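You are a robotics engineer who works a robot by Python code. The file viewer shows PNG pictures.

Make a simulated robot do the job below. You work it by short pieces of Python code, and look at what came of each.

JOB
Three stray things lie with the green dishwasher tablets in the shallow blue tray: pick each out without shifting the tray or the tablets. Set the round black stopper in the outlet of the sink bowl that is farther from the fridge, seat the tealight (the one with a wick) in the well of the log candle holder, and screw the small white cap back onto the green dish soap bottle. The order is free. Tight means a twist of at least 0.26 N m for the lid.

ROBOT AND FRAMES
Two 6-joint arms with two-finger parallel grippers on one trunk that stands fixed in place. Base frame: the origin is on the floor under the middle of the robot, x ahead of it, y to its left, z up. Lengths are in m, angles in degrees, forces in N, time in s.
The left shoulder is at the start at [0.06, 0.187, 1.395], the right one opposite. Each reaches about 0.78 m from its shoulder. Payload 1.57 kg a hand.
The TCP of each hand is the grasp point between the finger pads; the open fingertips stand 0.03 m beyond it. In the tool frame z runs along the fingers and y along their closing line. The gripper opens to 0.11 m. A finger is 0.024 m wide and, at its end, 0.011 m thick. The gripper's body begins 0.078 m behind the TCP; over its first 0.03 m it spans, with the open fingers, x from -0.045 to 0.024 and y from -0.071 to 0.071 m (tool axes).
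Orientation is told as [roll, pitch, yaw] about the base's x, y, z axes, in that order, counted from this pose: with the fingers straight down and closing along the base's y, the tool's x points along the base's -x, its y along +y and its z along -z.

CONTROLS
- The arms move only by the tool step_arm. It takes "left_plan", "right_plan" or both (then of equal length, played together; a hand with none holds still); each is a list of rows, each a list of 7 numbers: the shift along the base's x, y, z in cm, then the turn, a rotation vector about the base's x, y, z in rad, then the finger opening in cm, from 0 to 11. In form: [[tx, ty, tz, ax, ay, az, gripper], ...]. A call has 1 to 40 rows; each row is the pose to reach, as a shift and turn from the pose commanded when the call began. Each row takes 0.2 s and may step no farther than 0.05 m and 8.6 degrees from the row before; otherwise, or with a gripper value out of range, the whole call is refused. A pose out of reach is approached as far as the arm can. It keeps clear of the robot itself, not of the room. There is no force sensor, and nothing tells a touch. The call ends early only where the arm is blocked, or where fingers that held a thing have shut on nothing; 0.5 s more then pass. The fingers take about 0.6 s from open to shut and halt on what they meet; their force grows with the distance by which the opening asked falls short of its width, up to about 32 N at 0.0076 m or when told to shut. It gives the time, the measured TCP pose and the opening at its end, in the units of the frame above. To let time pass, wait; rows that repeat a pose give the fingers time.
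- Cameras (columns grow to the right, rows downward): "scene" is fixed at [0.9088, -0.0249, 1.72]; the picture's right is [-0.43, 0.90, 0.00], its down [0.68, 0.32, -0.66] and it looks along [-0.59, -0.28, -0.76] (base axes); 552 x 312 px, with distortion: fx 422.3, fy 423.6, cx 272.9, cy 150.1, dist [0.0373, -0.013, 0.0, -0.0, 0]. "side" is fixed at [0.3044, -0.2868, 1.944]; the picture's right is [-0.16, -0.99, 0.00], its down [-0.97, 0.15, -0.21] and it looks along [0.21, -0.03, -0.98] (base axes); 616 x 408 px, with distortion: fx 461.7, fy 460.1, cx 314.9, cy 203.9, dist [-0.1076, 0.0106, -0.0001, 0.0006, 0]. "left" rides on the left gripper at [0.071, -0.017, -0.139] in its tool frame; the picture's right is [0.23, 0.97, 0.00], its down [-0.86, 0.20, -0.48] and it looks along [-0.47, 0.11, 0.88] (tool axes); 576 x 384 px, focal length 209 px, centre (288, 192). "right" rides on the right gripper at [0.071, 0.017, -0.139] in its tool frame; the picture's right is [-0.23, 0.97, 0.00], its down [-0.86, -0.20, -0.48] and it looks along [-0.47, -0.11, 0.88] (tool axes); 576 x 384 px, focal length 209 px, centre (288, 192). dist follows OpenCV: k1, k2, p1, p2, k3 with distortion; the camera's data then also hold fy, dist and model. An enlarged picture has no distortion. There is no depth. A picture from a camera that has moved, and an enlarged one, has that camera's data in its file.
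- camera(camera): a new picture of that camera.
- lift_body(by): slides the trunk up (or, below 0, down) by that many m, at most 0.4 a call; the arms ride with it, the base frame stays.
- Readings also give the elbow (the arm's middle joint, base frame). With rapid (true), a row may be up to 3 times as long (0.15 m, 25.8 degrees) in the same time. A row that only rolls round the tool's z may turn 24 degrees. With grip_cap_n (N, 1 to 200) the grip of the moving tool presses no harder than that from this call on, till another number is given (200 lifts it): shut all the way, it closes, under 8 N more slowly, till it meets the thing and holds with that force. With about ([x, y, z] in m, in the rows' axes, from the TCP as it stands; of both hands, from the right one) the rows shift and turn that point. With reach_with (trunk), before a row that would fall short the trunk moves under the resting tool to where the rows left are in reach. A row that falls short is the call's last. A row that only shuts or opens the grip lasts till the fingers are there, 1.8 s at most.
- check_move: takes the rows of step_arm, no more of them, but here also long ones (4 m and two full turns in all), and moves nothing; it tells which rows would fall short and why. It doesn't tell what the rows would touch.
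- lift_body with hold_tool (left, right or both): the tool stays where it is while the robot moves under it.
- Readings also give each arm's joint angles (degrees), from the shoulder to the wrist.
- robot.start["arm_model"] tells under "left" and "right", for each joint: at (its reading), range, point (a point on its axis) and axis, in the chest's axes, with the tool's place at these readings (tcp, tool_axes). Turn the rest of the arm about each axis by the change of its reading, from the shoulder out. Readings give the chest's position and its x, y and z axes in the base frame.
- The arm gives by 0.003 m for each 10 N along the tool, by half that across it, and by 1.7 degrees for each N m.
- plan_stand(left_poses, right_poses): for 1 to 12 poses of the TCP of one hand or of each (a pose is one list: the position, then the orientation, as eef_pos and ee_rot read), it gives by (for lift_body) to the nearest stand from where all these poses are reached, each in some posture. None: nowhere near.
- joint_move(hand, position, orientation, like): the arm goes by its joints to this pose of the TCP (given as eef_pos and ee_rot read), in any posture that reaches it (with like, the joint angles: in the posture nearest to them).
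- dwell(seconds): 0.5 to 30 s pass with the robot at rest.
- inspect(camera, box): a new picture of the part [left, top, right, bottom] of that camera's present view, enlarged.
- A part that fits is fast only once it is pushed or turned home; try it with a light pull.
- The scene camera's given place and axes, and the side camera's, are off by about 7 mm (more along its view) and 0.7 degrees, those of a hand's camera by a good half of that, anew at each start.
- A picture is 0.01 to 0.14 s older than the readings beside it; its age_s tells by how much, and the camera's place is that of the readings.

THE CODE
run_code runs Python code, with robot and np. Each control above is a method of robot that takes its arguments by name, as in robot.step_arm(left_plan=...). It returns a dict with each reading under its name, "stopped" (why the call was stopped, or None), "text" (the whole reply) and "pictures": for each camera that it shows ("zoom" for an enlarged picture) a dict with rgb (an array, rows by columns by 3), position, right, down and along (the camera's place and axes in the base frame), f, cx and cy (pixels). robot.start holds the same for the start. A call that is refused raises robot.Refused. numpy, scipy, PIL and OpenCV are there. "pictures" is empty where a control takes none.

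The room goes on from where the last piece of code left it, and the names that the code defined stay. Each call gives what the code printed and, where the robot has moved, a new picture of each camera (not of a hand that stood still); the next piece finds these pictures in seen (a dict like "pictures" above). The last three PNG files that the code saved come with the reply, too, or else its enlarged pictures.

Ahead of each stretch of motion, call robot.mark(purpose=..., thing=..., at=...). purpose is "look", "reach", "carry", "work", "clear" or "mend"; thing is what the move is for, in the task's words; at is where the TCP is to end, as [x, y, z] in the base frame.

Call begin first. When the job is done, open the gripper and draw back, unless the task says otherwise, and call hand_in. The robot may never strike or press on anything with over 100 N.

Request:
begin()

```text
The code runs in /workdir/runs/start0.
time: 0.0
left_eef_pos: [0.3387, -0.0635, 1.2377]
left_ee_rot: [0.0, -0.1, 0.0]
left_finger_gap: 0.11
left_joint angles: [-42.0, 28.9, 0.0, 104.3, -0.1, 46.7, 42.1]
left_elbow: [0.1842, 0.0743, 1.6296]
right_eef_pos: [0.3014, -0.3335, 1.2731]
right_ee_rot: [0.1, 0.0, 0.0]
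right_finger_gap: 0.1101
right_joint angles: [31.0, 9.2, 0.0, 125.8, 0.0, 45.0, -31.0]
right_elbow: [0.1255, -0.2278, 1.6694]
trunk travel left (down, up): [-0.923, 0.067]
chest position: [0.0007, -0.0033, 1.3944]
chest axes: [[1.0, 0.0, -0.0007], [0.0, 1.0, 0.0011], [0.0007, -0.0011, 1.0]]
at 0 s; pictures: scene, right, left, side
```

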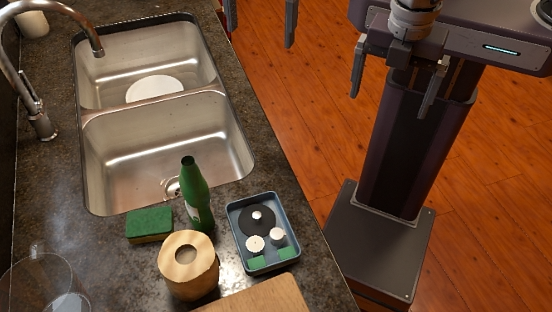

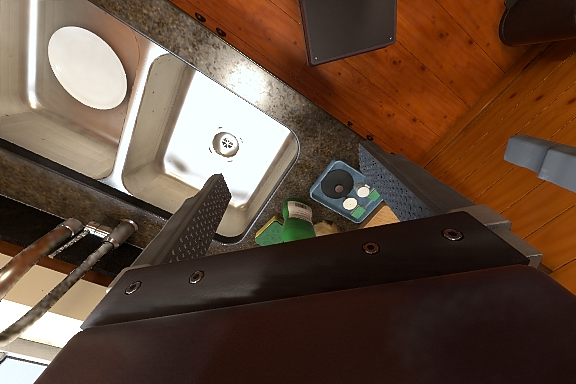

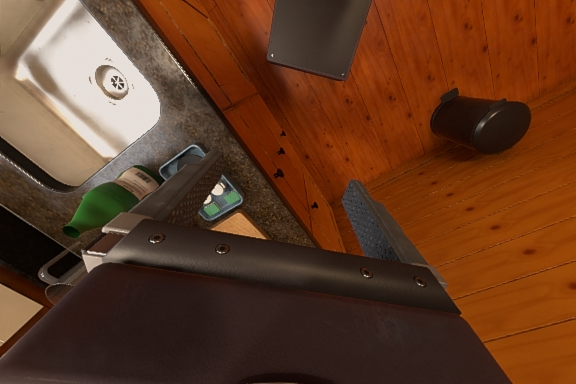

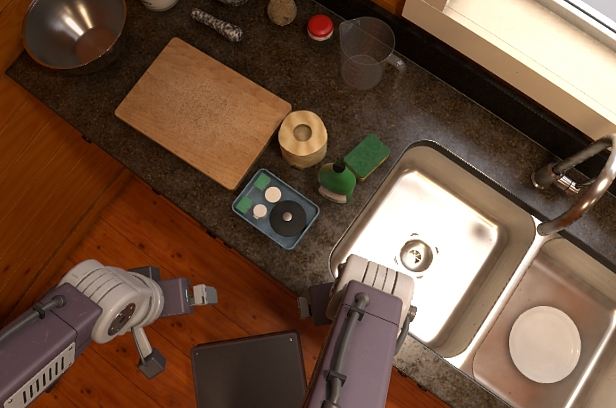

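```python
import numpy as np, cv2
from PIL import Image
s=robot.start
print(s.keys())
print(s['arm_model'])
for k,p in s['pictures'].items():
    print(k,{a:(b if a!='rgb' else b.shape) for a,b in p.items()})
r=robot.inspect(camera='side',box=[220,100,400,260])
print(r['text'])
z1=r['pictures']['zoom']; print({a:(b if a!='rgb' else b.shape) for a,b in z1.items()})
r=robot.inspect(camera='scene',box=[140,140,320,312])
z2=r['pictures']['zoom']
```

```text
dict_keys(['stopped', 'text', 'time', 'left_eef_pos', 'left_ee_rot', 'left_finger_gap', 'left_joint angles', 'left_elbow', 'right_eef_pos', 'right_ee_rot', 'right_finger_gap', 'right_joint angles', 'right_elbow', 'trunk travel left (down, up)', 'chest position', 'chest axes', 'pictures', 'arm_model'])
{'left': {'at': [-42.03, 28.87, 0.0, 104.29, -0.1, 46.74, 42.12], 'range': [[-129.0, 129.0], [-18.0, 155.0], [0.0, 0.0], [2.0, 147.0], [-164.0, 164.0], [-55.0, 115.0], [-172.0, 172.0]], 'point': [[0.0592, 0.1888, -0.0998], [0.0591, 0.1889, 0.0002], [0.0898, 0.1613, 0.0753], [0.1831, 0.0773, 0.2344], [0.2437, 0.0227, 0.2039], [0.3364, -0.0609, 0.0871], [0.3366, -0.061, 0.0171]], 'axis': [[-0.0007, 0.0011, 1.0], [0.6695, 0.7428, -0.0004], [0.0, 0.0, 0.0], [0.6695, 0.7428, -0.0004], [-0.5423, 0.4891, 0.6832], [0.6703, 0.7421, 0.0009], [-0.0028, 0.0013, 1.0]], 'slides': [False, False, False, False, False, False, False], 'tcp': [0.337, -0.0612, -0.1559], 'tool_axes': [[-1.0, -0.0004, -0.0028], [-0.0004, 1.0, -0.0013], [0.0028, -0.0013, -1.0]]}, 'right': {'at': [31.03, 9.18, 0.0, 125.82, -0.01, 45.0, -31.03], 'range': [[-129.0, 129.0], [-18.0, 155.0], [0.0, 0.0], [2.0, 147.0], [-164.0, 164.0], [-55.0, 115.0], [-172.0, 172.0]], 'point': [[0.0592, -0.1859, -0.0994], [0.0591, -0.1858, 0.0006], [0.0708, -0.1928, 0.0852], [0.1262, -0.226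, 0.2774], [0.1952, -0.2675, 0.2442], [0.2988, -0.3299, 0.1235], [0.2989, -0.33, 0.0535]], 'axis': [[0.0007, -0.0011, -1.0], [0.5154, 0.8569, -0.0006], [0.0, 0.0, 0.0], [0.5154, 0.8569, -0.0006], [0.6064, -0.3652, -0.7063], [0.5153, 0.857, -0.0007], [0.0006, -0.0012, -1.0]], 'slides': [False, False, False, False, False, False, False], 'tcp': [0.299, -0.3302, -0.1195], 'tool_axes': [[-1.0, -0.0003, -0.0006], [-0.0003, 1.0, -0.0012], [0.0006, -0.0012, -1.0]]}}
scene {'position': array([ 0.9088, -0.0249,  1.72  ]), 'right': array([-0.4279,  0.9038,  0.    ]), 'down': array([ 0.6827,  0.3232, -0.6553]), 'along': array([-0.5923, -0.2804, -0.7553]), 'f': 422.3, 'cx': 272.9, 'cy': 150.1, 'fy': 423.6, 'dist': array([ 0.0373, -0.013 ,  0.    , -0.    ,  0.    ]), 'model': 'radial', 'age_s': 0.044, 'rgb': (312, 552, 3)}
right {'position': array([ 0.2293, -0.3163,  1.4118]), 'right': array([0.2264, 0.974 , 0.0017]), 'down': array([ 0.8557, -0.1997,  0.4774]), 'along': array([ 0.4654, -0.1065, -0.8786]), 'f': 209.4, 'cx': 288.0, 'cy': 192.0, 'age_s': 0.017, 'rgb': (384, 576, 3)}
left {'position': array([ 0.2675, -0.0792,  1.3751]), 'right': array([-2.281e-01,  9.737e-01, -3.000e-04]), 'down': array([0.8542, 0.2002, 0.4797]), 'along': array([ 0.4671,  0.1092, -0.8774]), 'f': 209.4, 'cx': 288.0, 'cy': 192.0, 'age_s': 0.044, 'rgb': (384, 576, 3)}
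side {'position': array([ 0.3044, -0.2868,  1.944 ]), 'right': array([-0.1568, -0.9876,  0.    ]), 'down': array([-0.966 ,  0.1534, -0.2081]), 'along': array([ 0.2055, -0.0326, -0.9781]), 'f': 461.7, 'cx': 314.9, 'cy': 203.9, 'fy': 460.1, 'dist': array([-1.076e-01,  1.060e-02, -1.000e-04,  6.000e-04,  0.000e+00]), 'model': 'radial', 'age_s': 0.02, 'rgb': (408, 616, 3)}
2.53 times; it has an f, cx and cy of its own
{'position': array([ 0.3044, -0.2868,  1.944 ]), 'right': array([-0.1568, -0.9876,  0.    ]), 'down': array([-0.966 ,  0.1534, -0.2081]), 'along': array([ 0.2055, -0.0326, -0.9781]), 'f': 1170.3, 'cx': 320.7, 'cy': 267.0, 'age_s': 0.02, 'rgb': (411, 616, 3)}
at 0 s; pictures: 002_zoom.png, 003_zoom.png
```

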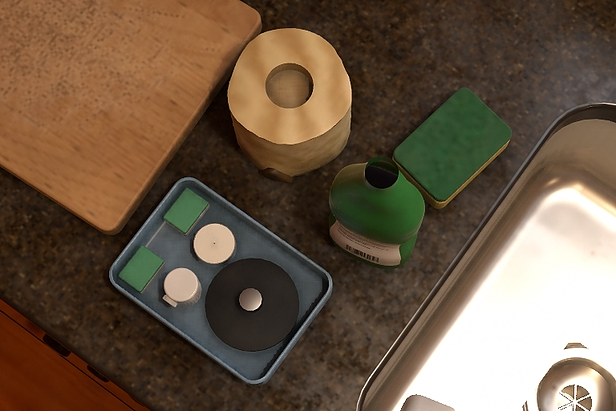

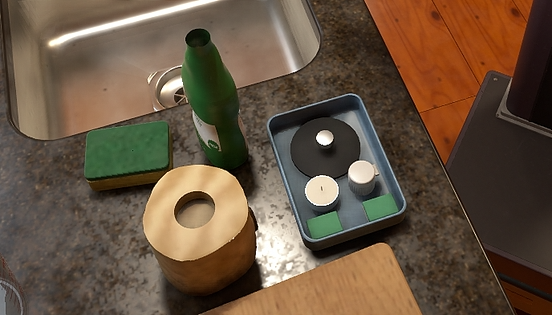

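```python
Z={}
def zoom(cam,box,name):
    r=robot.inspect(camera=cam,box=box); Z[name]=r['pictures']['zoom']; return Z[name]
zoom('side',[228,165,326,255],'side_tray')
zoom('scene',[218,185,308,280],'scene_tray')
zoom('right',[300,150,400,230],'right_tray')
```

```text
at 0 s; pictures: 004_zoom.png, 005_zoom.png, 006_zoom.png
```

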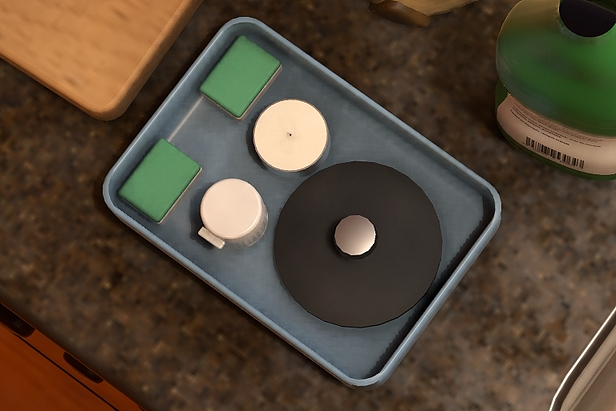

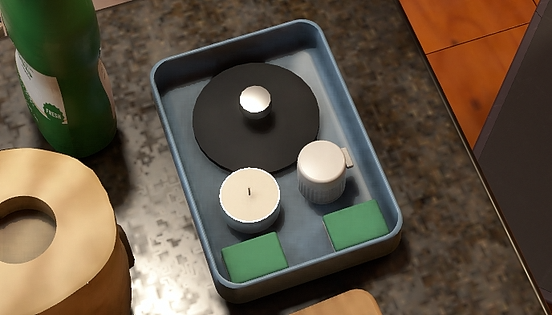

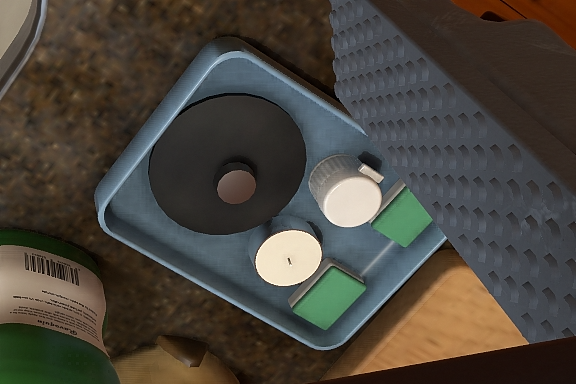

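```python
for k in ['left','right','scene']:
    im=Image.fromarray(s['pictures'][k]['rgb']); im=im.resize((im.width*2,im.height*2),Image.LANCZOS); im.save(f'big_{k}.png')
```

```text
at 0 s; pictures: big_left.png, big_right.png, big_scene.png
```

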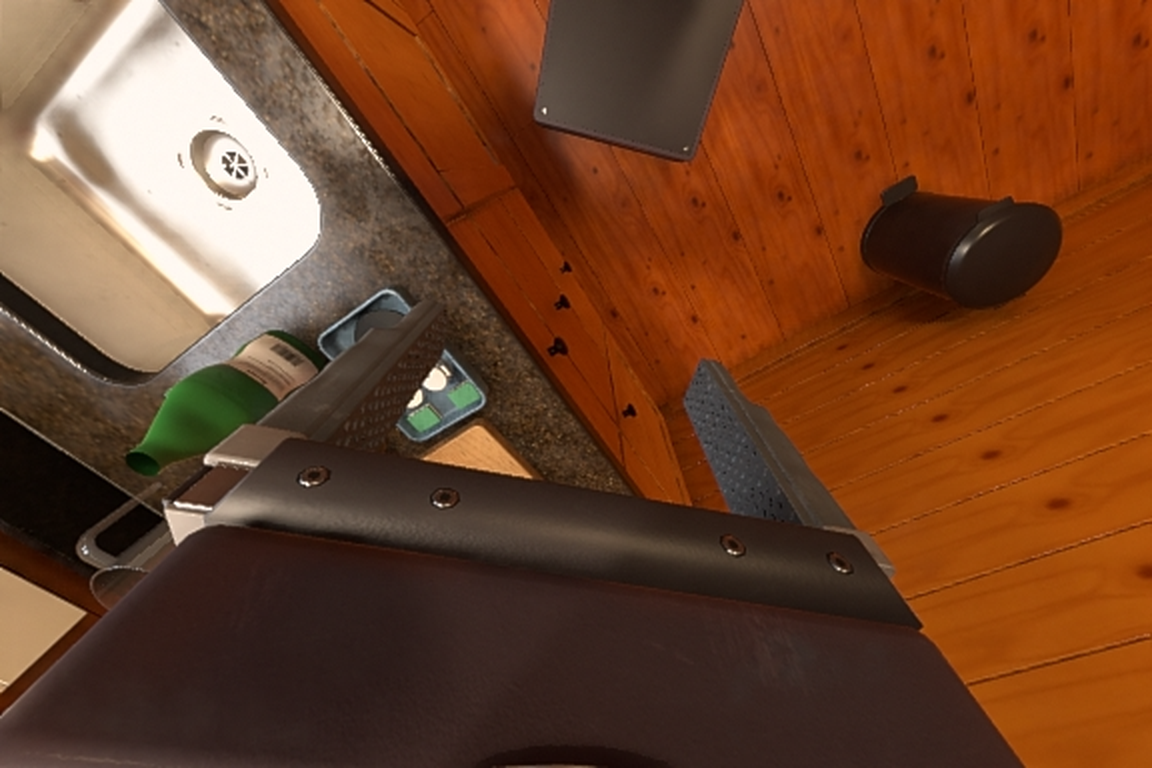

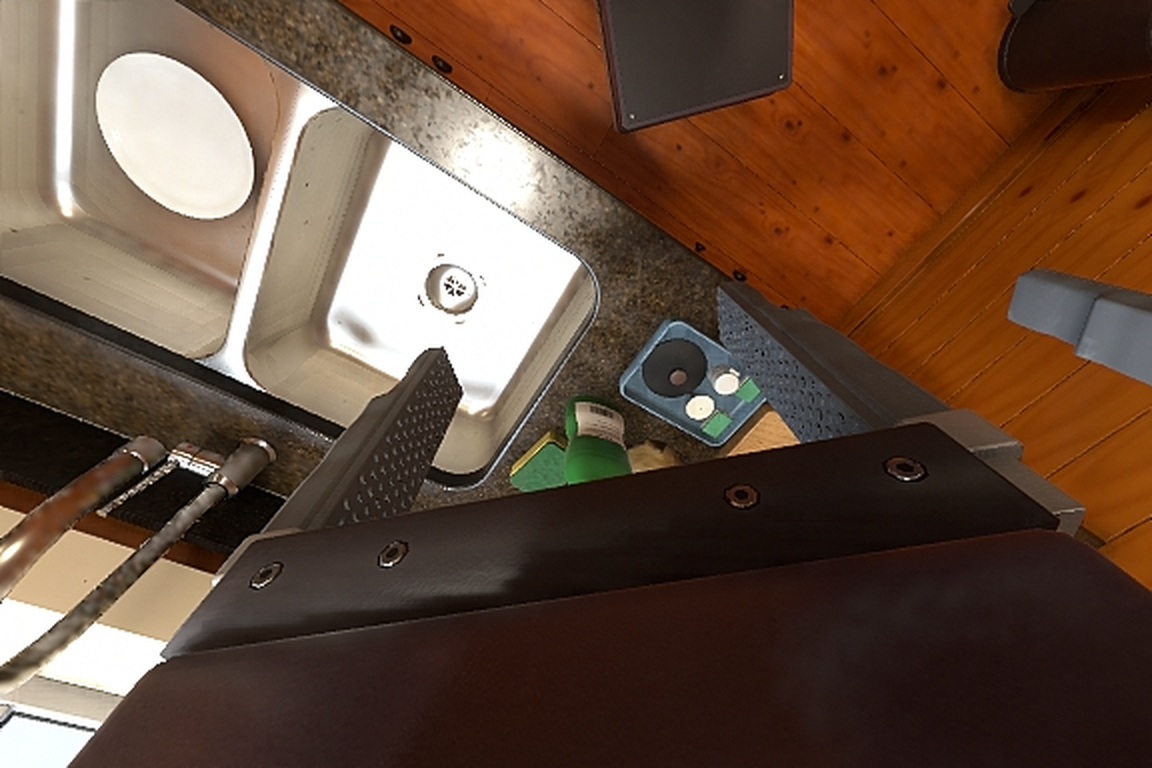

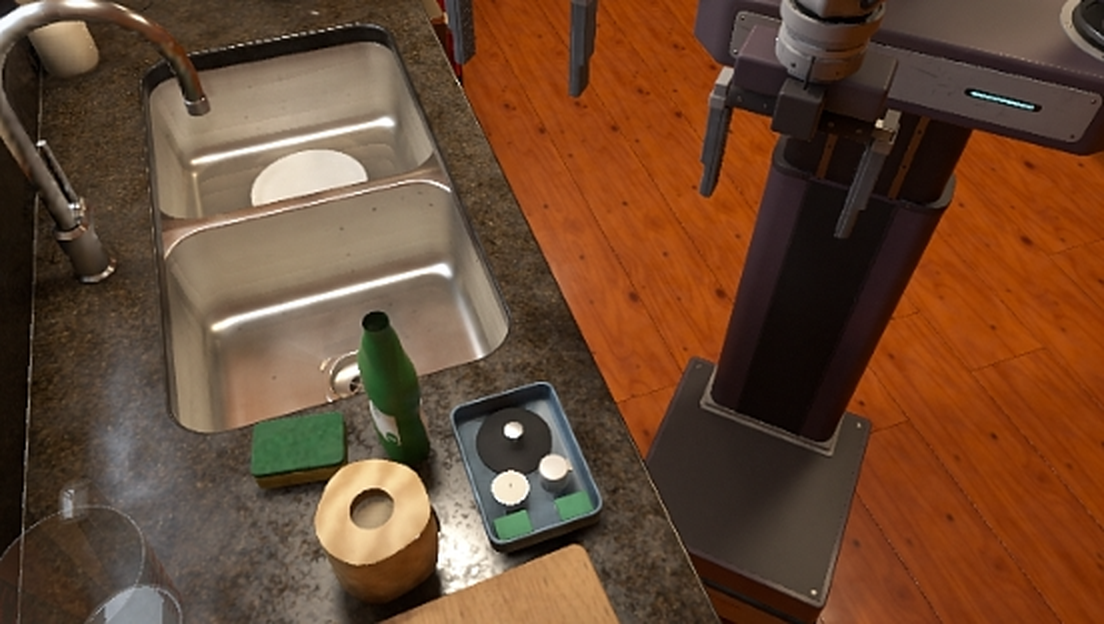

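```python
zoom('scene',[170,0,290,68],'scene_far')
zoom('side',[370,215,466,295],'side_drain')
zoom('right',[190,115,262,173],'right_drain')
```

```text
at 0 s; pictures: 007_zoom.png, 008_zoom.png, 009_zoom.png
```

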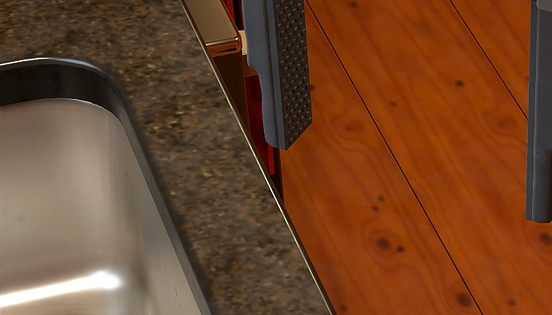

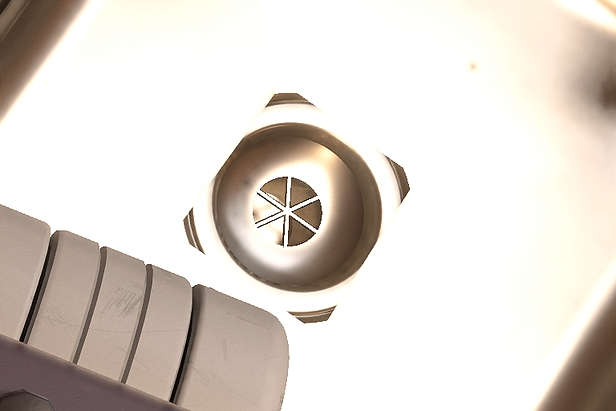

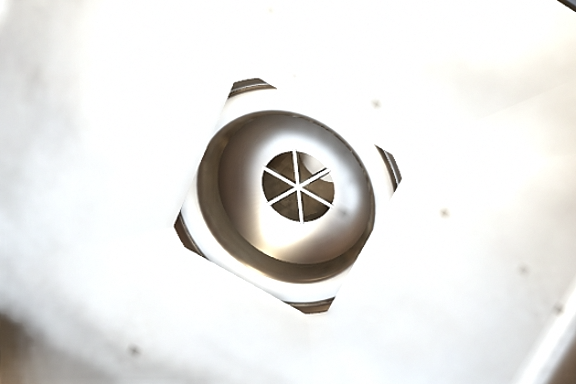

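```python
zoom('side',[270,100,370,210],'side_log')
zoom('scene',[150,145,230,240],'scene_bottle')
zoom('scene',[145,220,235,310],'scene_log')
def ray(p,u,v):
    if 'dist' in p and p.get('dist') is not None:
        K=np.array([[p['f'],0,p['cx']],[0,p.get('fy',p['f']),p['cy']],[0,0,1.]])
        x,y=cv2.undistortPoints(np.array([[[u,v]]],float),K,np.array(p['dist'],float))[0,0]
    else:
        x=(u-p['cx'])/p['f']; y=(v-p['cy'])/p.get('fy',p['f'])
    d=p['along']+x*p['right']+y*p['down']
    return np.array(p['position'],float), d/np.linalg.norm(d)
def tri(*obs):
    A=np.zeros((3,3));b=np.zeros(3);R=[ray(*o) for o in obs]
    for o,d in R:
        M=np.eye(3)-np.outer(d,d);A+=M;b+=M@o
    X=np.linalg.solve(A,b)
    return X.round(4),[round(float(np.linalg.norm(np.cross(X-o,d))),4) for o,d in R]
def onz(p,u,v,z):
    o,d=ray(p,u,v); return o+d*(z-o[2])/d[2]
def proj(p,X):
    X=np.array(X,float)-p['position']; z=X@p['along']; x=X@p['right']/z; y=X@p['down']/z
    if p.get('dist') is not None:
        k=p['dist']; r2=x*x+y*y; g=1+k[0]*r2+k[1]*r2*r2; x,y=x*g+2*k[2]*x*y+k[3]*(r2+2*x*x),y*g+k[2]*(r2+2*y*y)+2*k[3]*x*y
    return np.array([p['cx']+p['f']*x,p['cy']+p.get('fy',p['f'])*y]).T
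print('wick',tri((Z['side_tray'],290,135),(Z['scene_tray'],249.5,194),(Z['right_tray'],289,258)))
print('knob',tri((Z['side_tray'],355,235),(Z['scene_tray'],255,99),(Z['right_tray'],236,187)))
print('cap',tri((Z['side_tray'],231,208),(Z['scene_tray'],321,159),(Z['right_tray'],353,202)))
print('drain',tri((Z['side_drain'],288,211),(Z['right_drain'],298,186),(s['pictures']['left'],117.5,82)))
```

```text
wick (array([ 0.5461, -0.2303,  0.9534]), [0.0022, 0.0056, 0.0075])
knob (array([ 0.4904, -0.2546,  0.9637]), [0.0022, 0.0053, 0.0073])
cap (array([ 0.5118, -0.1983,  0.9656]), [0.0023, 0.0058, 0.0077])
drain (array([ 0.3866, -0.5782,  0.66  ]), [0.0057, 0.0058, 0.01])
at 0 s; pictures: 010_zoom.png, 011_zoom.png, 012_zoom.png
```

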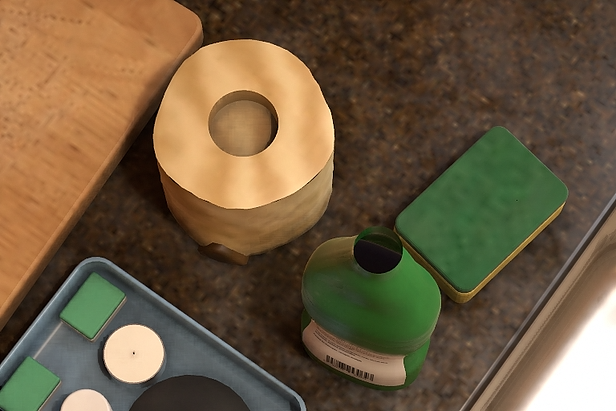

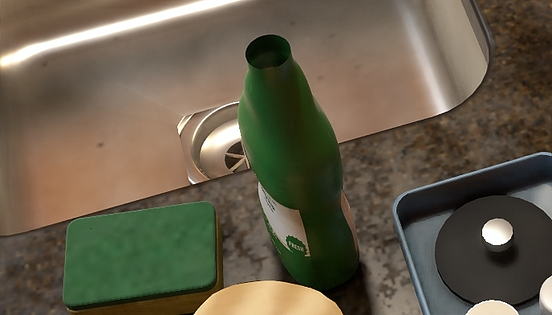

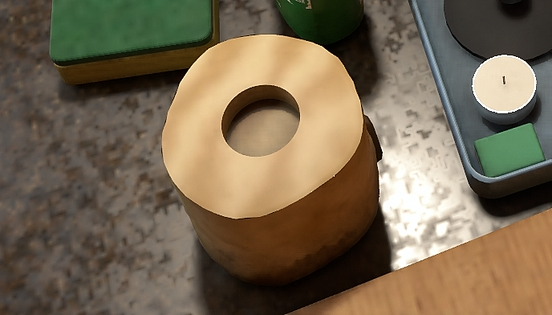

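```python
zoom('scene',[335,50,445,130],'scene_lf')
zoom('scene',[210,0,320,62],'scene_rf')
zoom('side',[120,255,230,335],'side_lf')
from scipy.spatial.transform import Rotation as Rot
R0=np.diag([-1.,1,-1])
def Rtool(rpy): return Rot.from_euler('xyz',rpy,degrees=True).as_matrix()@R0
for h,zs in (('left',['scene_lf','side_lf']),('right',['scene_rf'])):
    P=np.array(s[h+'_eef_pos']);R=Rtool(s[h+'_ee_rot'])
    for z in zs:
        for y in (-0.055,0.055):
            for x in (-0.012,0.012):
                print(h,z,x,y,proj(Z[z],P+R@np.array([x,y,0.03])).round(1))
```

```text
left scene_lf -0.012 -0.055 [161.4 223.7]
left scene_lf 0.012 -0.055 [177.5 190.9]
left scene_lf -0.012 0.055 [409.2 299.7]
left scene_lf 0.012 0.055 [421.2 263.9]
left side_lf -0.012 -0.055 [466.9 166.3]
left side_lf 0.012 -0.055 [475.  241.9]
left side_lf -0.012 0.055 [124.2 221.2]
left side_lf 0.012 0.055 [130.  297.5]
right scene_rf -0.012 -0.055 [123.2 200.9]
right scene_rf 0.012 -0.055 [152.8 168.4]
right scene_rf -0.012 0.055 [384.9 275.1]
right scene_rf 0.012 0.055 [411. 240.]
at 0 s; pictures: 013_zoom.png, 014_zoom.png, 015_zoom.png
```

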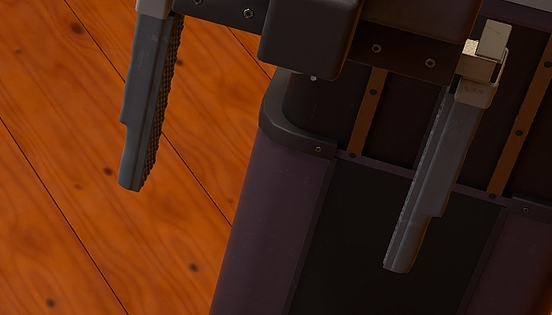

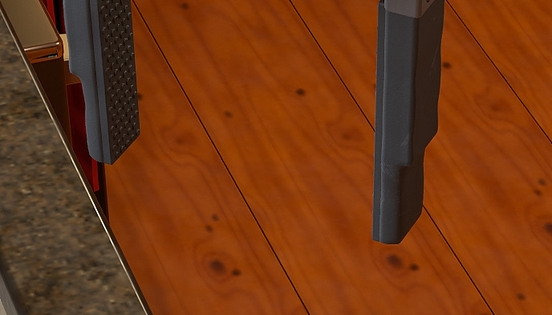

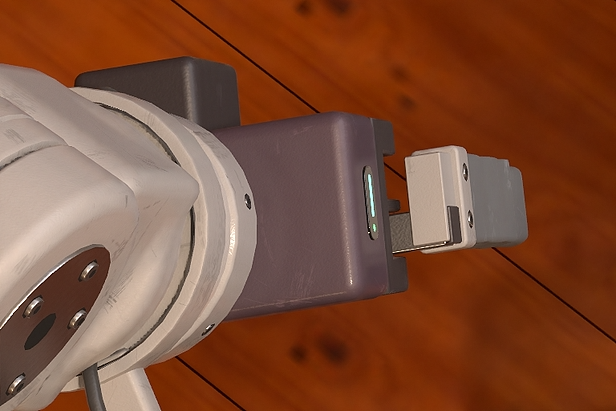

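```python
zoom('right',[180,155,276,219],'r_f1')
zoom('right',[335,125,431,189],'r_f2')
zoom('right',[480,120,576,184],'r_lf')
for h,zs in (('right',['r_f1','r_f2']),('left',['r_lf'])):
    P=np.array(s[h+'_eef_pos']);R=Rtool(s[h+'_ee_rot'])
    for z in zs:
        for y in (-0.055,0.055):
            for x in (-0.012,0.012):
                print(h,z,x,y,proj(Z[z],P+R@np.array([x,y,0.03])).round(1))
```

```text
right r_f1 -0.012 -0.055 [316.3 259.3]
right r_f1 0.012 -0.055 [259.  121.3]
right r_f1 -0.012 0.055 [1029.4  111.7]
right r_f1 0.012 0.055 [1014.5  -45.4]
right r_f2 -0.012 -0.055 [-613.7  439.3]
right r_f2 0.012 -0.055 [-671.   301.3]
right r_f2 -0.012 0.055 [ 99.4 291.7]
right r_f2 0.012 0.055 [ 84.5 134.6]
left r_lf -0.012 -0.055 [134.  238.9]
left r_lf 0.012 -0.055 [170.8 101.5]
left r_lf -0.012 0.055 [871.2  91.8]
left r_lf 0.012 0.055 [953.  -62.5]
at 0 s; pictures: 016_zoom.png, 017_zoom.png, 018_zoom.png
```

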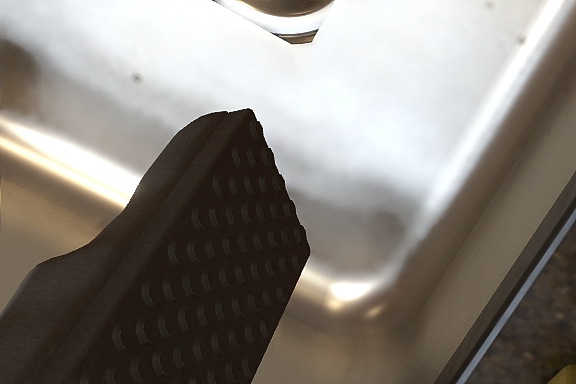

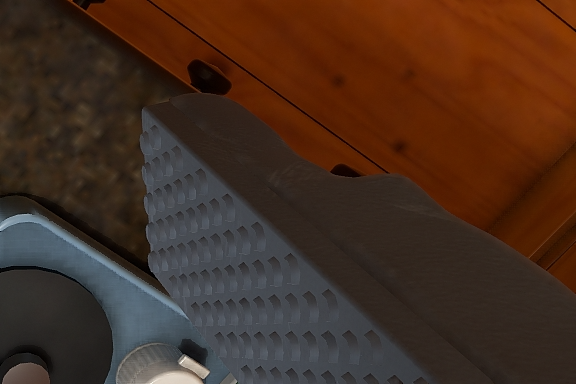

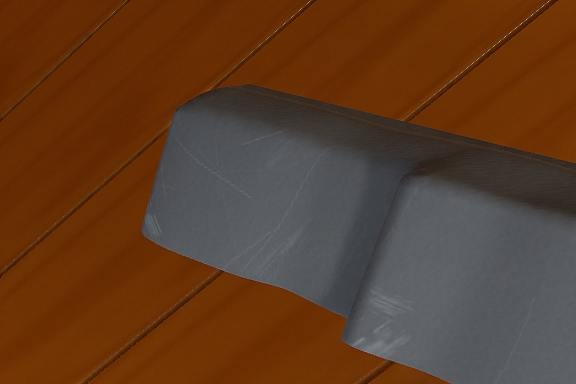

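```python
zoom('left',[160,130,256,194],'l_f1')
zoom('left',[320,165,416,229],'l_f2')
zoom('left',[50,155,170,245],'l_bottle')
for h,zs in (('left',['l_f1','l_f2']),):
    P=np.array(s[h+'_eef_pos']);R=Rtool(s[h+'_ee_rot'])
    for z in zs:
        for y in (-0.055,0.055):
            for x in (-0.012,0.012):
                print(h,z,x,y,proj(Z[z],P+R@np.array([x,y,0.03])).round(1))
```

```text
left l_f1 -0.012 -0.055 [371.9 254. ]
left l_f1 0.012 -0.055 [386.3  94.8]
left l_f1 -0.012 0.055 [1092.1  404.3]
left l_f1 0.012 0.055 [1149.7  264.9]
left l_f2 -0.012 -0.055 [-588.1   44. ]
left l_f2 0.012 -0.055 [-573.7 -115.2]
left l_f2 -0.012 0.055 [132.1 194.3]
left l_f2 0.012 0.055 [189.7  54.9]
at 0 s; pictures: 019_zoom.png, 020_zoom.png, 021_zoom.png
```

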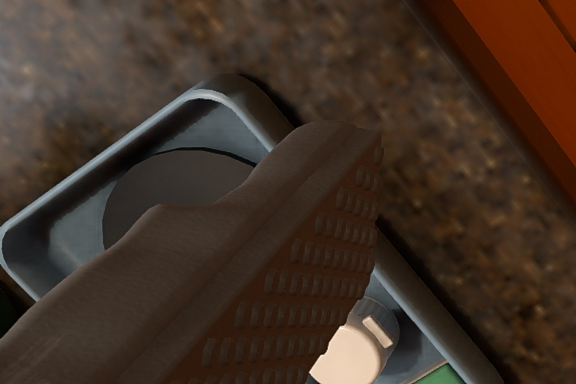

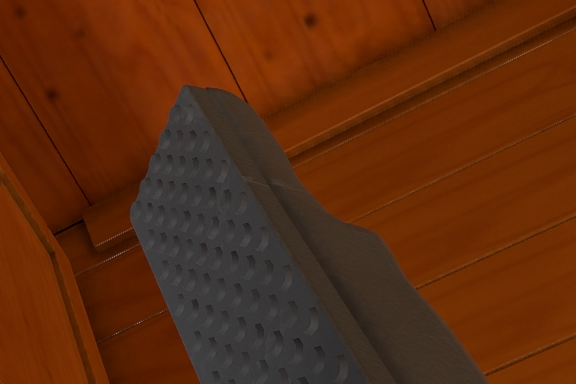

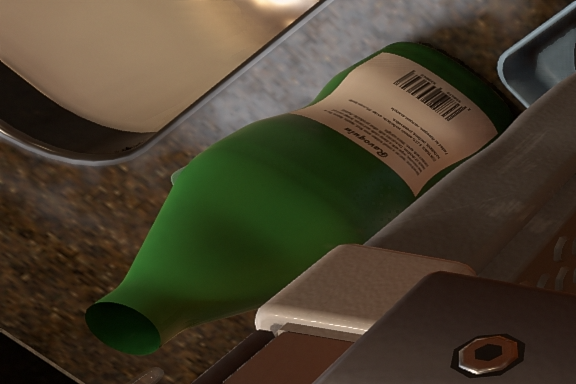

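```python
def crop_at(cam,u,v,name,half=24):
    H,W=s['pictures'][cam]['rgb'].shape[:2]
    w=W/6; h=H/6
    l=min(max(u-w/2,0),W-w); t=min(max(v-h/2,0),H-h)
    return zoom(cam,[int(round(l)),int(round(t)),int(round(l+w)),int(round(t+h))],name)
def sheet(items,fn,half=60,sc=2,cols=4):
    # items: (picture, (u,v), label)
    tiles=[]
    for p,(u,v),lab in items:
        u0,v0=int(round(u))-half,int(round(v))-half
        M=np.array([[sc,0,-u0*sc+(sc-1)/2],[0,sc,-v0*sc+(sc-1)/2]],float)
        t=cv2.warpAffine(p['rgb'],M,(2*half*sc,2*half*sc),flags=cv2.INTER_CUBIC)
        c=(int(round((u-u0)*sc)),int(round((v-v0)*sc)))
        for dx,dy in((1,0),(-1,0),(0,1),(0,-1)):
            cv2.line(t,(c[0]+6*dx,c[1]+6*dy),(c[0]+16*dx,c[1]+16*dy),(255,0,255),1)
        cv2.putText(t,f'{lab} {u:.0f},{v:.0f}',(3,14),0,0.45,(0,255,255),1)
        tiles.append(t)
    while len(tiles)%cols: tiles.append(np.zeros_like(tiles[0]))
    Image.fromarray(np.vstack([np.hstack(tiles[i:i+cols]) for i in range(0,len(tiles),cols)])).save(fn)
F={'boltL':{'scene':(407,296),'side':(196,353),'left':(342.5,74.5),'right':(390.5,38.5)},
   'boltR':{'side':(289,337),'left':(272,55.5),'right':(316.5,58.5)},
   'spout':{'scene':(99,53),'side':(545,229)},
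   'knob1':{'left':(279,174),'right':(370,138)},
   }
items=[]
for f,d in F.items():
    for c,(u,v) in d.items():
        z=crop_at(c,u,v,f+'_'+c)
        o,dd=ray(s['pictures'][c],u,v); uv=proj(z,o+dd)
        items.append((z,uv,f+c))
sheet(items,'sheet.png')
```

```text
at 0 s; pictures: sheet.png
```

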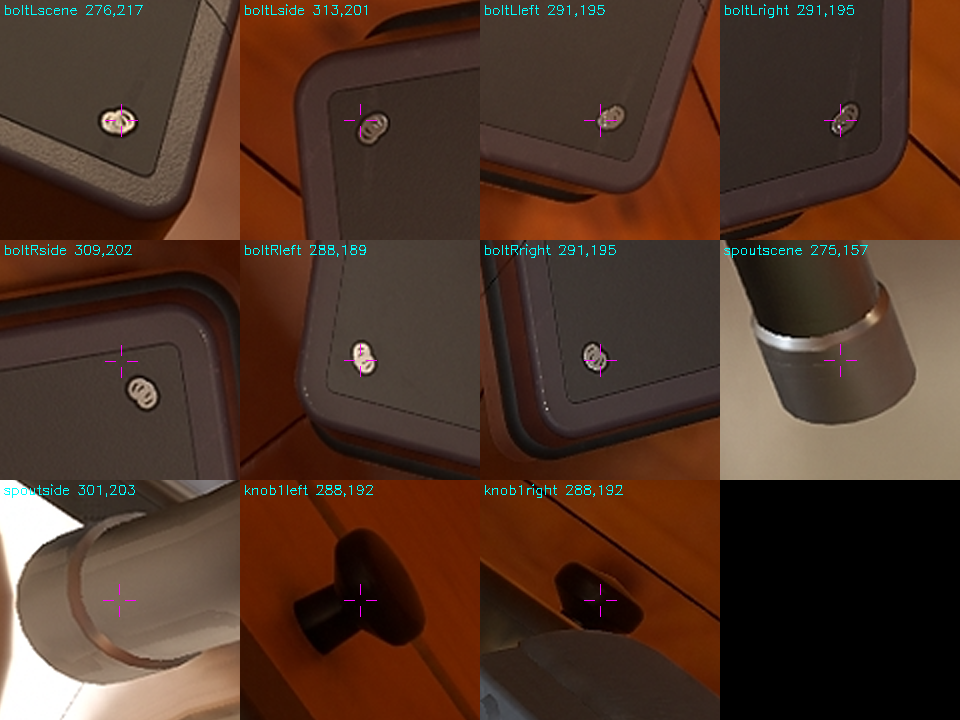

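```python
F={'s1':{'left':(157,238),'right':(133,287)},'s2':{'left':(222,248.5),'right':(196.5,277)},'s3':{'left':(366.5,272.5),'right':(371,247.5)},'s4':{'left':(420,281),'right':(452,234)},
   'drain':{'left':(117.5,82),'scene':(178,186)}}
items=[]
for f,d in F.items():
    for c,(u,v) in d.items():
        z=crop_at(c,u,v,f+'_'+c)
        o,dd=ray(s['pictures'][c],u,v); uv=proj(z,o+dd)
        items.append((z,uv,f+c))
items+= [(Z['side_drain'],(288,211),'sd'),(Z['right_drain'],(298,186),'rd')]
sheet(items,'sheet.png')
crop_at('side',339,166,'mouth_side');crop_at('scene',188,160,'mouth_scene');crop_at('left',71,231,'mouth_left')
crop_at('side',303,132,'well_side');crop_at('scene',186,254,'well_scene')
def xfer(a,uv,b):
    o,d=ray(a,*uv); return proj(b,o+d)
items=[(Z['mouth_side'],xfer(Z['side_log'],(378,250),Z['mouth_side']),'m'),(Z['mouth_scene'],xfer(Z['scene_bottle'],(268,51),Z['mouth_scene']),'m'),(Z['mouth_left'],xfer(Z['l_bottle'],(122,328),Z['mouth_left']),'m'),
(Z['well_side'],xfer(Z['side_log'],(243,123),Z['well_side']),'w'),(Z['well_scene'],xfer(Z['scene_log'],(261,120),Z['well_scene']),'w'),
(Z['side_tray'],(290,135),'wick'),(Z['scene_tray'],(249.5,194),'wick'),(Z['right_tray'],(289,258),'wick'),
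(Z['side_tray'],(355,235),'k'),(Z['scene_tray'],(255,99),'k'),(Z['right_tray'],(236,187),'k')]
sheet(items,'sheet2.png',half=70)
items=[(Z['scene_rf'],(110,164),'a'),(Z['scene_rf'],(140,133),'a'),(Z['scene_rf'],(373,240),'a'),(Z['scene_lf'],(139,191),'a'),(Z['scene_lf'],(155,160),'a'),(Z['scene_lf'],(383,267),'a'),(Z['r_lf'],(246,85),'a'),(Z['l_f1'],(371,280),'a')]
sheet(items,'sheet3.png',half=40,sc=3)
```

```text
at 0 s; pictures: sheet.png, sheet2.png, sheet3.png
```

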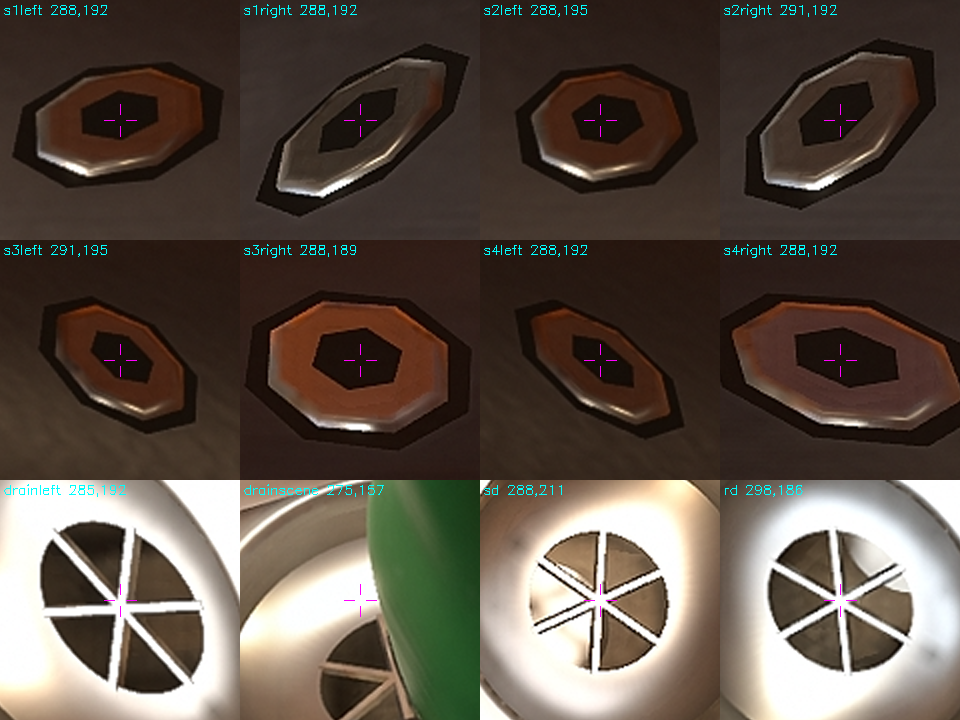

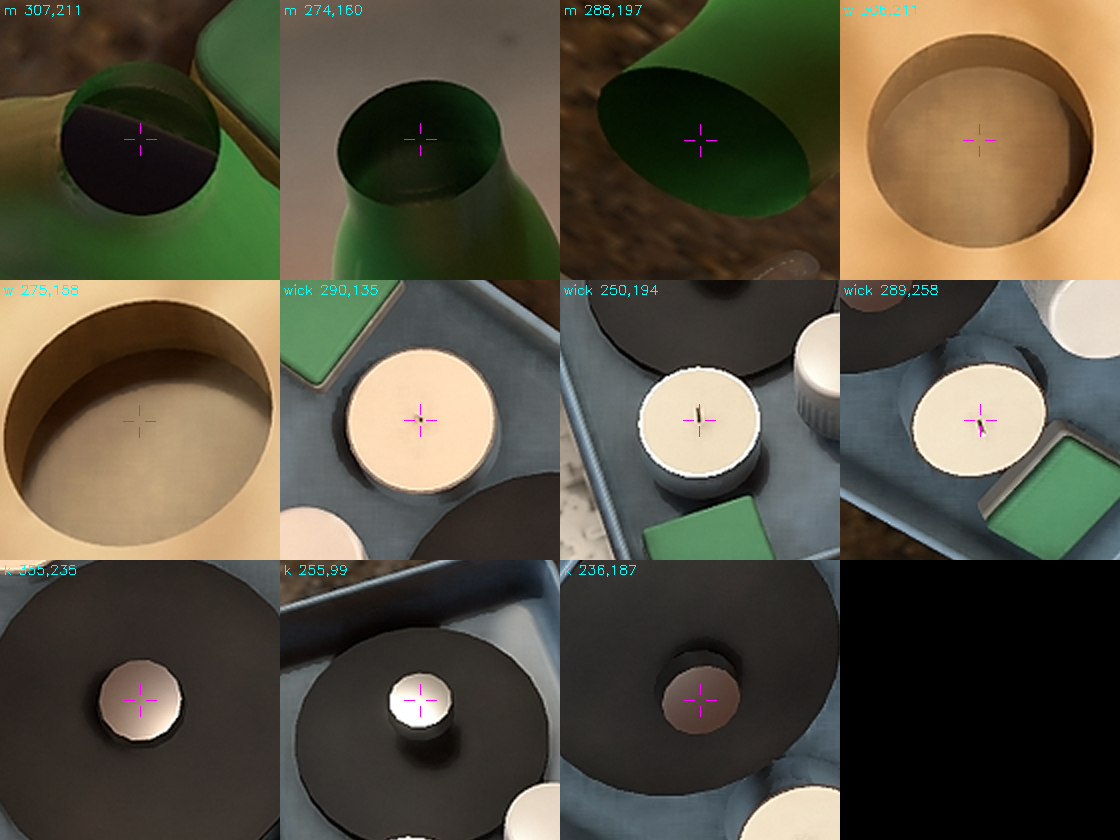

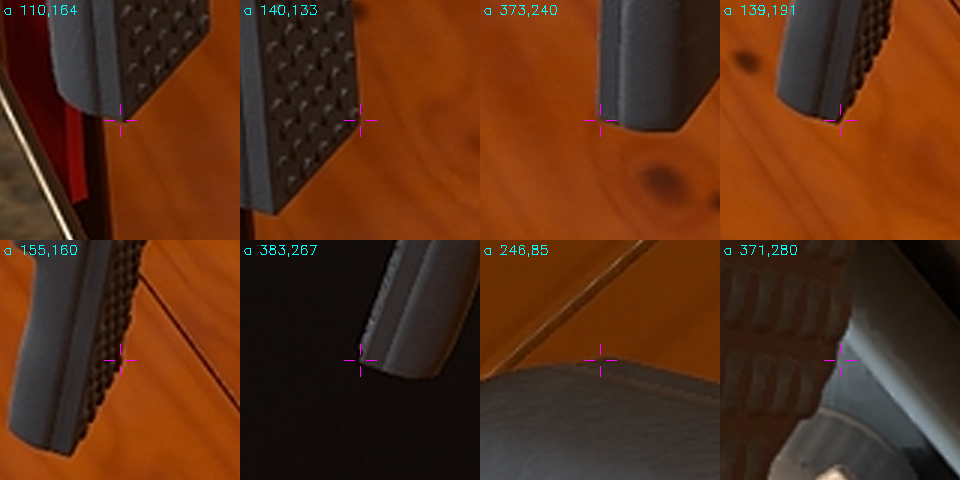

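```python
from scipy.optimize import least_squares
CAMS=['scene','side','left','right']
CAL={c:np.zeros(6) for c in CAMS}
def corr(p,cam,cal=None):
    c=(cal or CAL)[cam]
    Rc=np.array([p['right'],p['down'],p['along']],float).T
    U,_,Vt=np.linalg.svd(Rc); Rc=U@Vt
    R2=Rc@Rot.from_rotvec(c[3:]).as_matrix()
    q=dict(p); q['position']=np.array(p['position'])+Rc@c[:3]; q['right'],q['down'],q['along']=R2.T
    return q
def pose(r,h): return np.array(r[h+'_eef_pos'],float),Rtool(r[h+'_ee_rot'])
OBS=[]
def W(name,cam,z,uv,sg=1.5): OBS.append((cam,Z[z] if isinstance(z,str) else z,np.array(uv,float),sg,('w',name)))
def T(r,h,sx,sy,cam,z,uv,sg=3): OBS.append((cam,Z[z] if isinstance(z,str) else z,np.array(uv,float),sg,('f',pose(r,h),sx,sy,r[h+'_finger_gap'])))
def S(r,h,i,z,uv): OBS.append((h,Z[z],np.array(uv,float),4,('s',pose(r,h),i)))
W('wick','side','side_tray',(290.3,135.3));W('wick','scene','scene_tray',(249.5,194));W('wick','right','right_tray',(288.5,258))
W('knob','side','side_tray',(355,235));W('knob','scene','scene_tray',(255,99));W('knob','right','right_tray',(236.5,186.5))
W('cap','side','side_tray',(231,208),2.5);W('cap','scene','scene_tray',(321,159),2.5);W('cap','right','right_tray',(353,202),2.5)
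W('drain','side','side_drain',(287.5,211.5));W('drain','right','right_drain',(298,186));W('drain','left','drain_left',(286,196));W('drain','scene','drain_scene',(292,193),4)
W('mouth','side','mouth_side',(307.3,210.5));W('mouth','scene','mouth_scene',(273.5,162));W('mouth','left','mouth_left',(289.5,198))
W('well','side','well_side',(306.5,211));W('well','scene','well_scene',(274.5,159))
W('boltL','scene','boltL_scene',(274.5,217.5));W('boltL','side','boltL_side',(319,205));W('boltL','left','boltL_left',(296.5,194));W('boltL','right','boltL_right',(293.5,194))
W('boltR','side','boltR_side',(320,218));W('boltR','left','boltR_left',(290,188));W('boltR','right','boltR_right',(288.5,193.5))
T(s,'right',-1,-1,'scene','scene_rf',(111,164));T(s,'right',1,-1,'scene','scene_rf',(140,133));T(s,'right',-1,1,'scene','scene_rf',(372.5,240))
T(s,'left',-1,-1,'scene','scene_lf',(139,192));T(s,'left',1,-1,'scene','scene_lf',(155,160),5);T(s,'left',-1,1,'scene','scene_lf',(383,267))
T(s,'left',1,-1,'right','r_lf',(246,84),8)
T(s,'right',1,-1,'right','r_f1',(250,108));T(s,'right',-1,-1,'right','r_f1',(311,252),5);T(s,'right',1,1,'right','r_f2',(142,107));T(s,'right',-1,1,'right','r_f2',(152,272),5)
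T(s,'left',1,-1,'left','l_f1',(382,132));T(s,'left',-1,-1,'left','l_f1',(371,280),8);T(s,'left',1,1,'left','l_f2',(185,85));T(s,'left',-1,1,'left','l_f2',(131,217),5)
S(s,'left',0,'s1_left',(288,189));S(s,'left',1,'s2_left',(291,194));S(s,'left',2,'s3_left',(292,193.5));S(s,'left',3,'s4_left',(290,192))
S(s,'right',0,'s1_right',(288,192));S(s,'right',1,'s2_right',(289,189));S(s,'right',2,'s3_right',(286.5,188));S(s,'right',3,'s4_right',(291,190.5))
PT={};G=np.array([0.0115,0.03,0.024,0.045,0.025,-0.07,0.0])
def BA(verbose=True):
    global G
    names=sorted({o[4][1] for o in OBS if o[4][0]=='w'})
    for n in names:
        if n not in PT: PT[n]=tri(*[(corr(o[1],o[0]),*o[2]) for o in OBS if o[4]==('w',n)])[0]
    def unpack(x):
        return {c:x[6*i:6*i+6] for i,c in enumerate(CAMS)},x[24:31],{n:x[31+3*i:34+3*i] for i,n in enumerate(names)}
    def point(sp,g,pt):
        if sp[0]=='w': return pt[sp[1]]
        P,R=sp[1]
        if sp[0]=='f': return P+R@np.array([sp[2]*g[0],sp[3]*(sp[4]/2+g[6]),g[1]])
        return P+R@np.array([g[2],[-g[3],-g[4],g[4],g[3]][sp[2]],g[5]])
    def res(x):
        cal,g,pt=unpack(x);out=[]
        for cam,p,uv,sg,sp in OBS: out+=list((proj(corr(p,cam,cal),point(sp,g,pt))-uv)/sg)
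        for c in CAMS:
            k=1 if c in('scene','side') else .6
            out+=list(cal[c]/(k*np.array([.006,.006,.02,.0122,.0122,.0122])))
        out+=[(g[0]-.0118)/.0005,(g[1]-.03)/.0007,g[6]/.0005,(pt['boltL'][2]-pt['boltR'][2])/.001,(pt['boltL'][0]-pt['boltR'][0])/.001,(pt['boltL'][1]+pt['boltR'][1])/.004]
        return np.array(out)
    x0=np.concatenate([CAL[c] for c in CAMS]+[G]+[PT[n] for n in names])
    sol=least_squares(res,x0,x_scale=0.01,loss='soft_l1',f_scale=2)
    cal,G,pt=unpack(sol.x);CAL.update(cal);PT.update(pt)
    sd=np.sqrt(np.diag(np.linalg.inv(sol.jac.T@sol.jac)))
    if verbose:
        for i,c in enumerate(CAMS): print(c,(CAL[c][:3]*1000).round(1),np.degrees(CAL[c][3:]).round(2),'sd',(sd[6*i:6*i+3]*1000).round(1),np.degrees(sd[6*i+3:6*i+6]).round(2))
        print('G',G.round(4))
        for i,n in enumerate(names): print(n,PT[n].round(4),(sd[31+3*i:34+3*i]*1000).round(1))
        r=res(sol.x)[:2*len(OBS)].reshape(-1,2)
        print('rms',np.sqrt((r**2).mean()))
        for o,rr in zip(OBS,r):
            if np.abs(rr).max()>1.5: print(o[0],o[4][0],o[4][1] if o[4][0]=='w' else o[4][2:],o[2],(rr*o[3]).round(1))
BA()
```

```text
scene [  3.9   5.9 -17.8] [-0.78  0.15 -0.17] sd [2.1 3.4 2.9] [0.24 0.14 0.14]
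side [-1.1 -1.4 -1.5] [ 0.1  -0.29  0.04] sd [1.9 3.  4.5] [0.22 0.12 0.13]
left [ 1.4 -3.2 -3.7] [ 0.2  -0.26  0.36] sd [0.4 0.8 1.1] [0.22 0.09 0.09]
right [-3.5  0.7 10.8] [-0.21  0.19 -0.12] sd [0.4 0.7 1. ] [0.21 0.12 0.1 ]
G [ 0.0117  0.0299  0.0223  0.0469  0.0258 -0.0866  0.0009]
boltL [0.1883 0.1725 0.2361] [4.  2.5 8.9]
boltR [ 0.1882 -0.1707  0.2361] [3.9 1.2 8.9]
cap [ 0.5223 -0.1918  0.9449] [1.6 1.  2.6]
drain [ 0.3849 -0.57    0.6769] [2.2 2.4 3.9]
knob [ 0.5002 -0.2495  0.9431] [1.4 0.8 2.2]
mouth [ 0.5452 -0.3652  1.1174] [1.  1.  1.4]
well [ 0.6654 -0.3112  1.0062] [1.5 1.1 2.2]
wick [ 0.5573 -0.2247  0.9325] [1.5 0.9 2.3]
rms 0.1985558141120128
at 0 s; pictures: none, as the robot has not moved
```

```python
def C(name):
    cam=[c for c in CAMS if c in name.split('_')]
    cam=cam[0] if cam else {'r':'right','l':'left'}[name.split('_')[0]]
    return corr(Z[name],cam)
def topmap(p,z,x0,x1,y0,y1,res=0.00025,grid=0.02):
    xs=np.arange(x1,x0,-res);ys=np.arange(y1,y0,-res)
    X,Y=np.meshgrid(xs,ys,indexing='ij');uv=proj(p,np.stack([X.ravel(),Y.ravel(),np.full(X.size,z)],1)).reshape(*X.shape,2).astype(np.float32)
    im=cv2.remap(p['rgb'],uv[...,0],uv[...,1],cv2.INTER_CUBIC)
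    if grid:
        for x in np.arange(np.ceil(x0/grid)*grid,x1,grid):
            r=int(round((x1-x)/res));im[r:r+1,::4]=(255,255,0);cv2.putText(im,f'{x:.2f}',(2,r-2),0,.4,(255,255,0),1)
        for y in np.arange(np.ceil(y0/grid)*grid,y1,grid):
            c=int(round((y1-y)/res));im[::4,c:c+1]=(255,255,0);cv2.putText(im,f'{y:.2f}',(c+2,12),0,.4,(255,255,0),1)
    return im
Image.fromarray(topmap(C('side_tray'),0.932,0.42,0.63,-0.33,-0.11)).save('map.png')
def circ(c,r,n=64): 
    a=np.linspace(0,2*np.pi,n); return np.array(c)+r*np.stack([np.cos(a),np.sin(a),0*a],1)
def rad(name,c,pts): return [round(float(np.linalg.norm(onz(C(name),u,v,c[2])-c)),4) for u,v in pts]
print('tealight',rad('side_tray',PT['wick'],[(253,135),(328,135),(290,99),(290,172)]))
print('knob',rad('side_tray',PT['knob'],[(334.5,235),(376,235),(355,214.5),(355,255.5)]))
print('cap',rad('side_tray',PT['cap'],[(200,208),(262,208),(231,178),(231,239)]))
print('well',rad('well_side',PT['well'],[(249.5,211),(363.5,211),(306,157.5),(306,264.5)]))
print('mouth',rad('mouth_side',PT['mouth'],[(267.5,211),(347,211),(307,172),(307,249)]))
d=tri((C('side_tray'),358,244),(C('scene_tray'),256,116),(C('right_tray'),227.5,165));print('disc',d,rad('side_tray',d[0],[(274,244),(442,244),(358,160),(358,326)]))
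print('tab1',tri((C('side_tray'),240,76),(C('right_tray'),329,298)))
print('tab2',tri((C('side_tray'),159,180),(C('scene_tray'),357,227)))
print('edge',[onz(corr(s['pictures']['side'],'side'),u,v,0.915).round(3) for u,v in [(5,73),(230,243),(455,408)]])
print('sinkrim',[onz(corr(s['pictures']['side'],'side'),u,v,0.915).round(3) for u,v in [(333,250),(405,152),(440,145),(530,213),(537,235),(468,350),(440,355),(335,275)]])
zoom('side',[310,135,412,203],'side_b'); 
```

```text
tealight [0.0187, 0.0187, 0.0187, 0.0187]
knob [0.01, 0.0102, 0.0102, 0.0101]
cap [0.0153, 0.015, 0.0154, 0.0151]
well [0.0206, 0.0207, 0.0206, 0.0203]
mouth [0.0124, 0.0124, 0.0124, 0.0126]
disc (array([ 0.4994, -0.2496,  0.9205]), [0.0004, 0.0003, 0.0005]) [0.0421, 0.0418, 0.0433, 0.0408]
tab1 (array([ 0.593 , -0.2034,  0.9273]), [0.0, 0.0])
tab2 (array([ 0.5463, -0.1562,  0.9269]), [0.0001, 0.0001])
edge [array([0.999, 0.43 , 0.915]), array([ 0.466, -0.112,  0.915]), array([ 0.034, -0.541,  0.915])]
sinkrim [array([ 0.414, -0.339,  0.915]), array([ 0.615, -0.544,  0.915]), array([ 0.62 , -0.63 ,  0.915]), array([ 0.425, -0.805,  0.915]), array([ 0.372, -0.809,  0.915]), array([ 0.149, -0.594,  0.915]), array([ 0.15 , -0.531,  0.915]), array([ 0.358, -0.334,  0.915])]
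at 0 s; pictures: map.png
```

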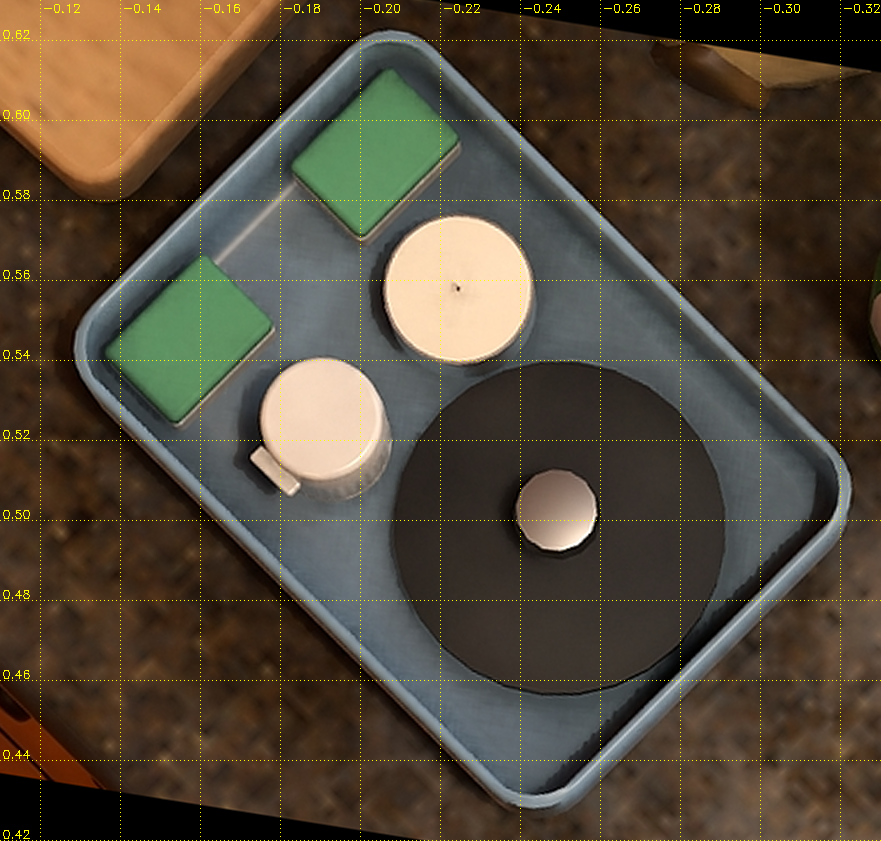

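```python
def sidemap(p,c,z0,z1,hw=0.06,res=0.0003,grid=0.02):
    d=np.array(c[:2])-p['position'][:2];az=np.degrees(np.arctan2(d[1],d[0]));d/=np.linalg.norm(d);rt=np.array([d[1],-d[0],0])
    zs=np.arange(z1,z0,-res);us=np.arange(-hw,hw,res)
    ZZ,U=np.meshgrid(zs,us,indexing='ij')
    P=np.array([c[0],c[1],0])+U.reshape(-1,1)*rt+ZZ.reshape(-1,1)*np.array([0,0,1])
    uv=proj(p,P).reshape(*U.shape,2).astype(np.float32)
    im=cv2.remap(p['rgb'],uv[...,0],uv[...,1],cv2.INTER_CUBIC)
    im=(255*(im/255)**0.7).astype(np.uint8)
    for z in np.arange(np.ceil(z0/grid)*grid,z1,grid):
        r=int(round((z1-z)/res));im[r:r+1,::4]=(255,255,0);cv2.putText(im,f'{z:.3f}',(2,r-2),0,.4,(255,255,0),1)
    for u in np.arange(-np.floor(hw/grid)*grid,hw,grid):
        cc=int(round((u+hw)/res));im[::4,cc:cc+1]=(255,255,0) if abs(u)>1e-6 else (255,0,255)
    cv2.putText(im,f'az {az:.0f}',(60,14),0,.5,(0,255,255),1)
    return im
m=PT['mouth']
Image.fromarray(np.hstack([sidemap(C(n),m,0.87,1.15) for n in ('l_bottle','scene_bottle','side_b')])).save('bottle.png')
Image.fromarray(np.hstack([topmap(C('side_b'),z,0.48,0.64,-0.43,-0.30) for z in (1.02,0.925)])).save('map.png')
print('spout',tri((C('spout_scene'),275,165),(C('spout_side'),285,203)))
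print('label corners',tri((C('l_bottle'),293,113),(C('side_log'),404,356)),tri((C('l_bottle'),416,197),(C('side_log'),312,318)))
```

```text
spout (array([ 0.3678, -0.7184,  1.1195]), [0.0003, 0.0003])
label corners (array([ 0.5138, -0.3799,  1.0045]), [0.0001, 0.0001]) (array([ 0.5459, -0.3304,  1.0051]), [0.0026, 0.0026])
at 0 s; pictures: bottle.png, map.png
```

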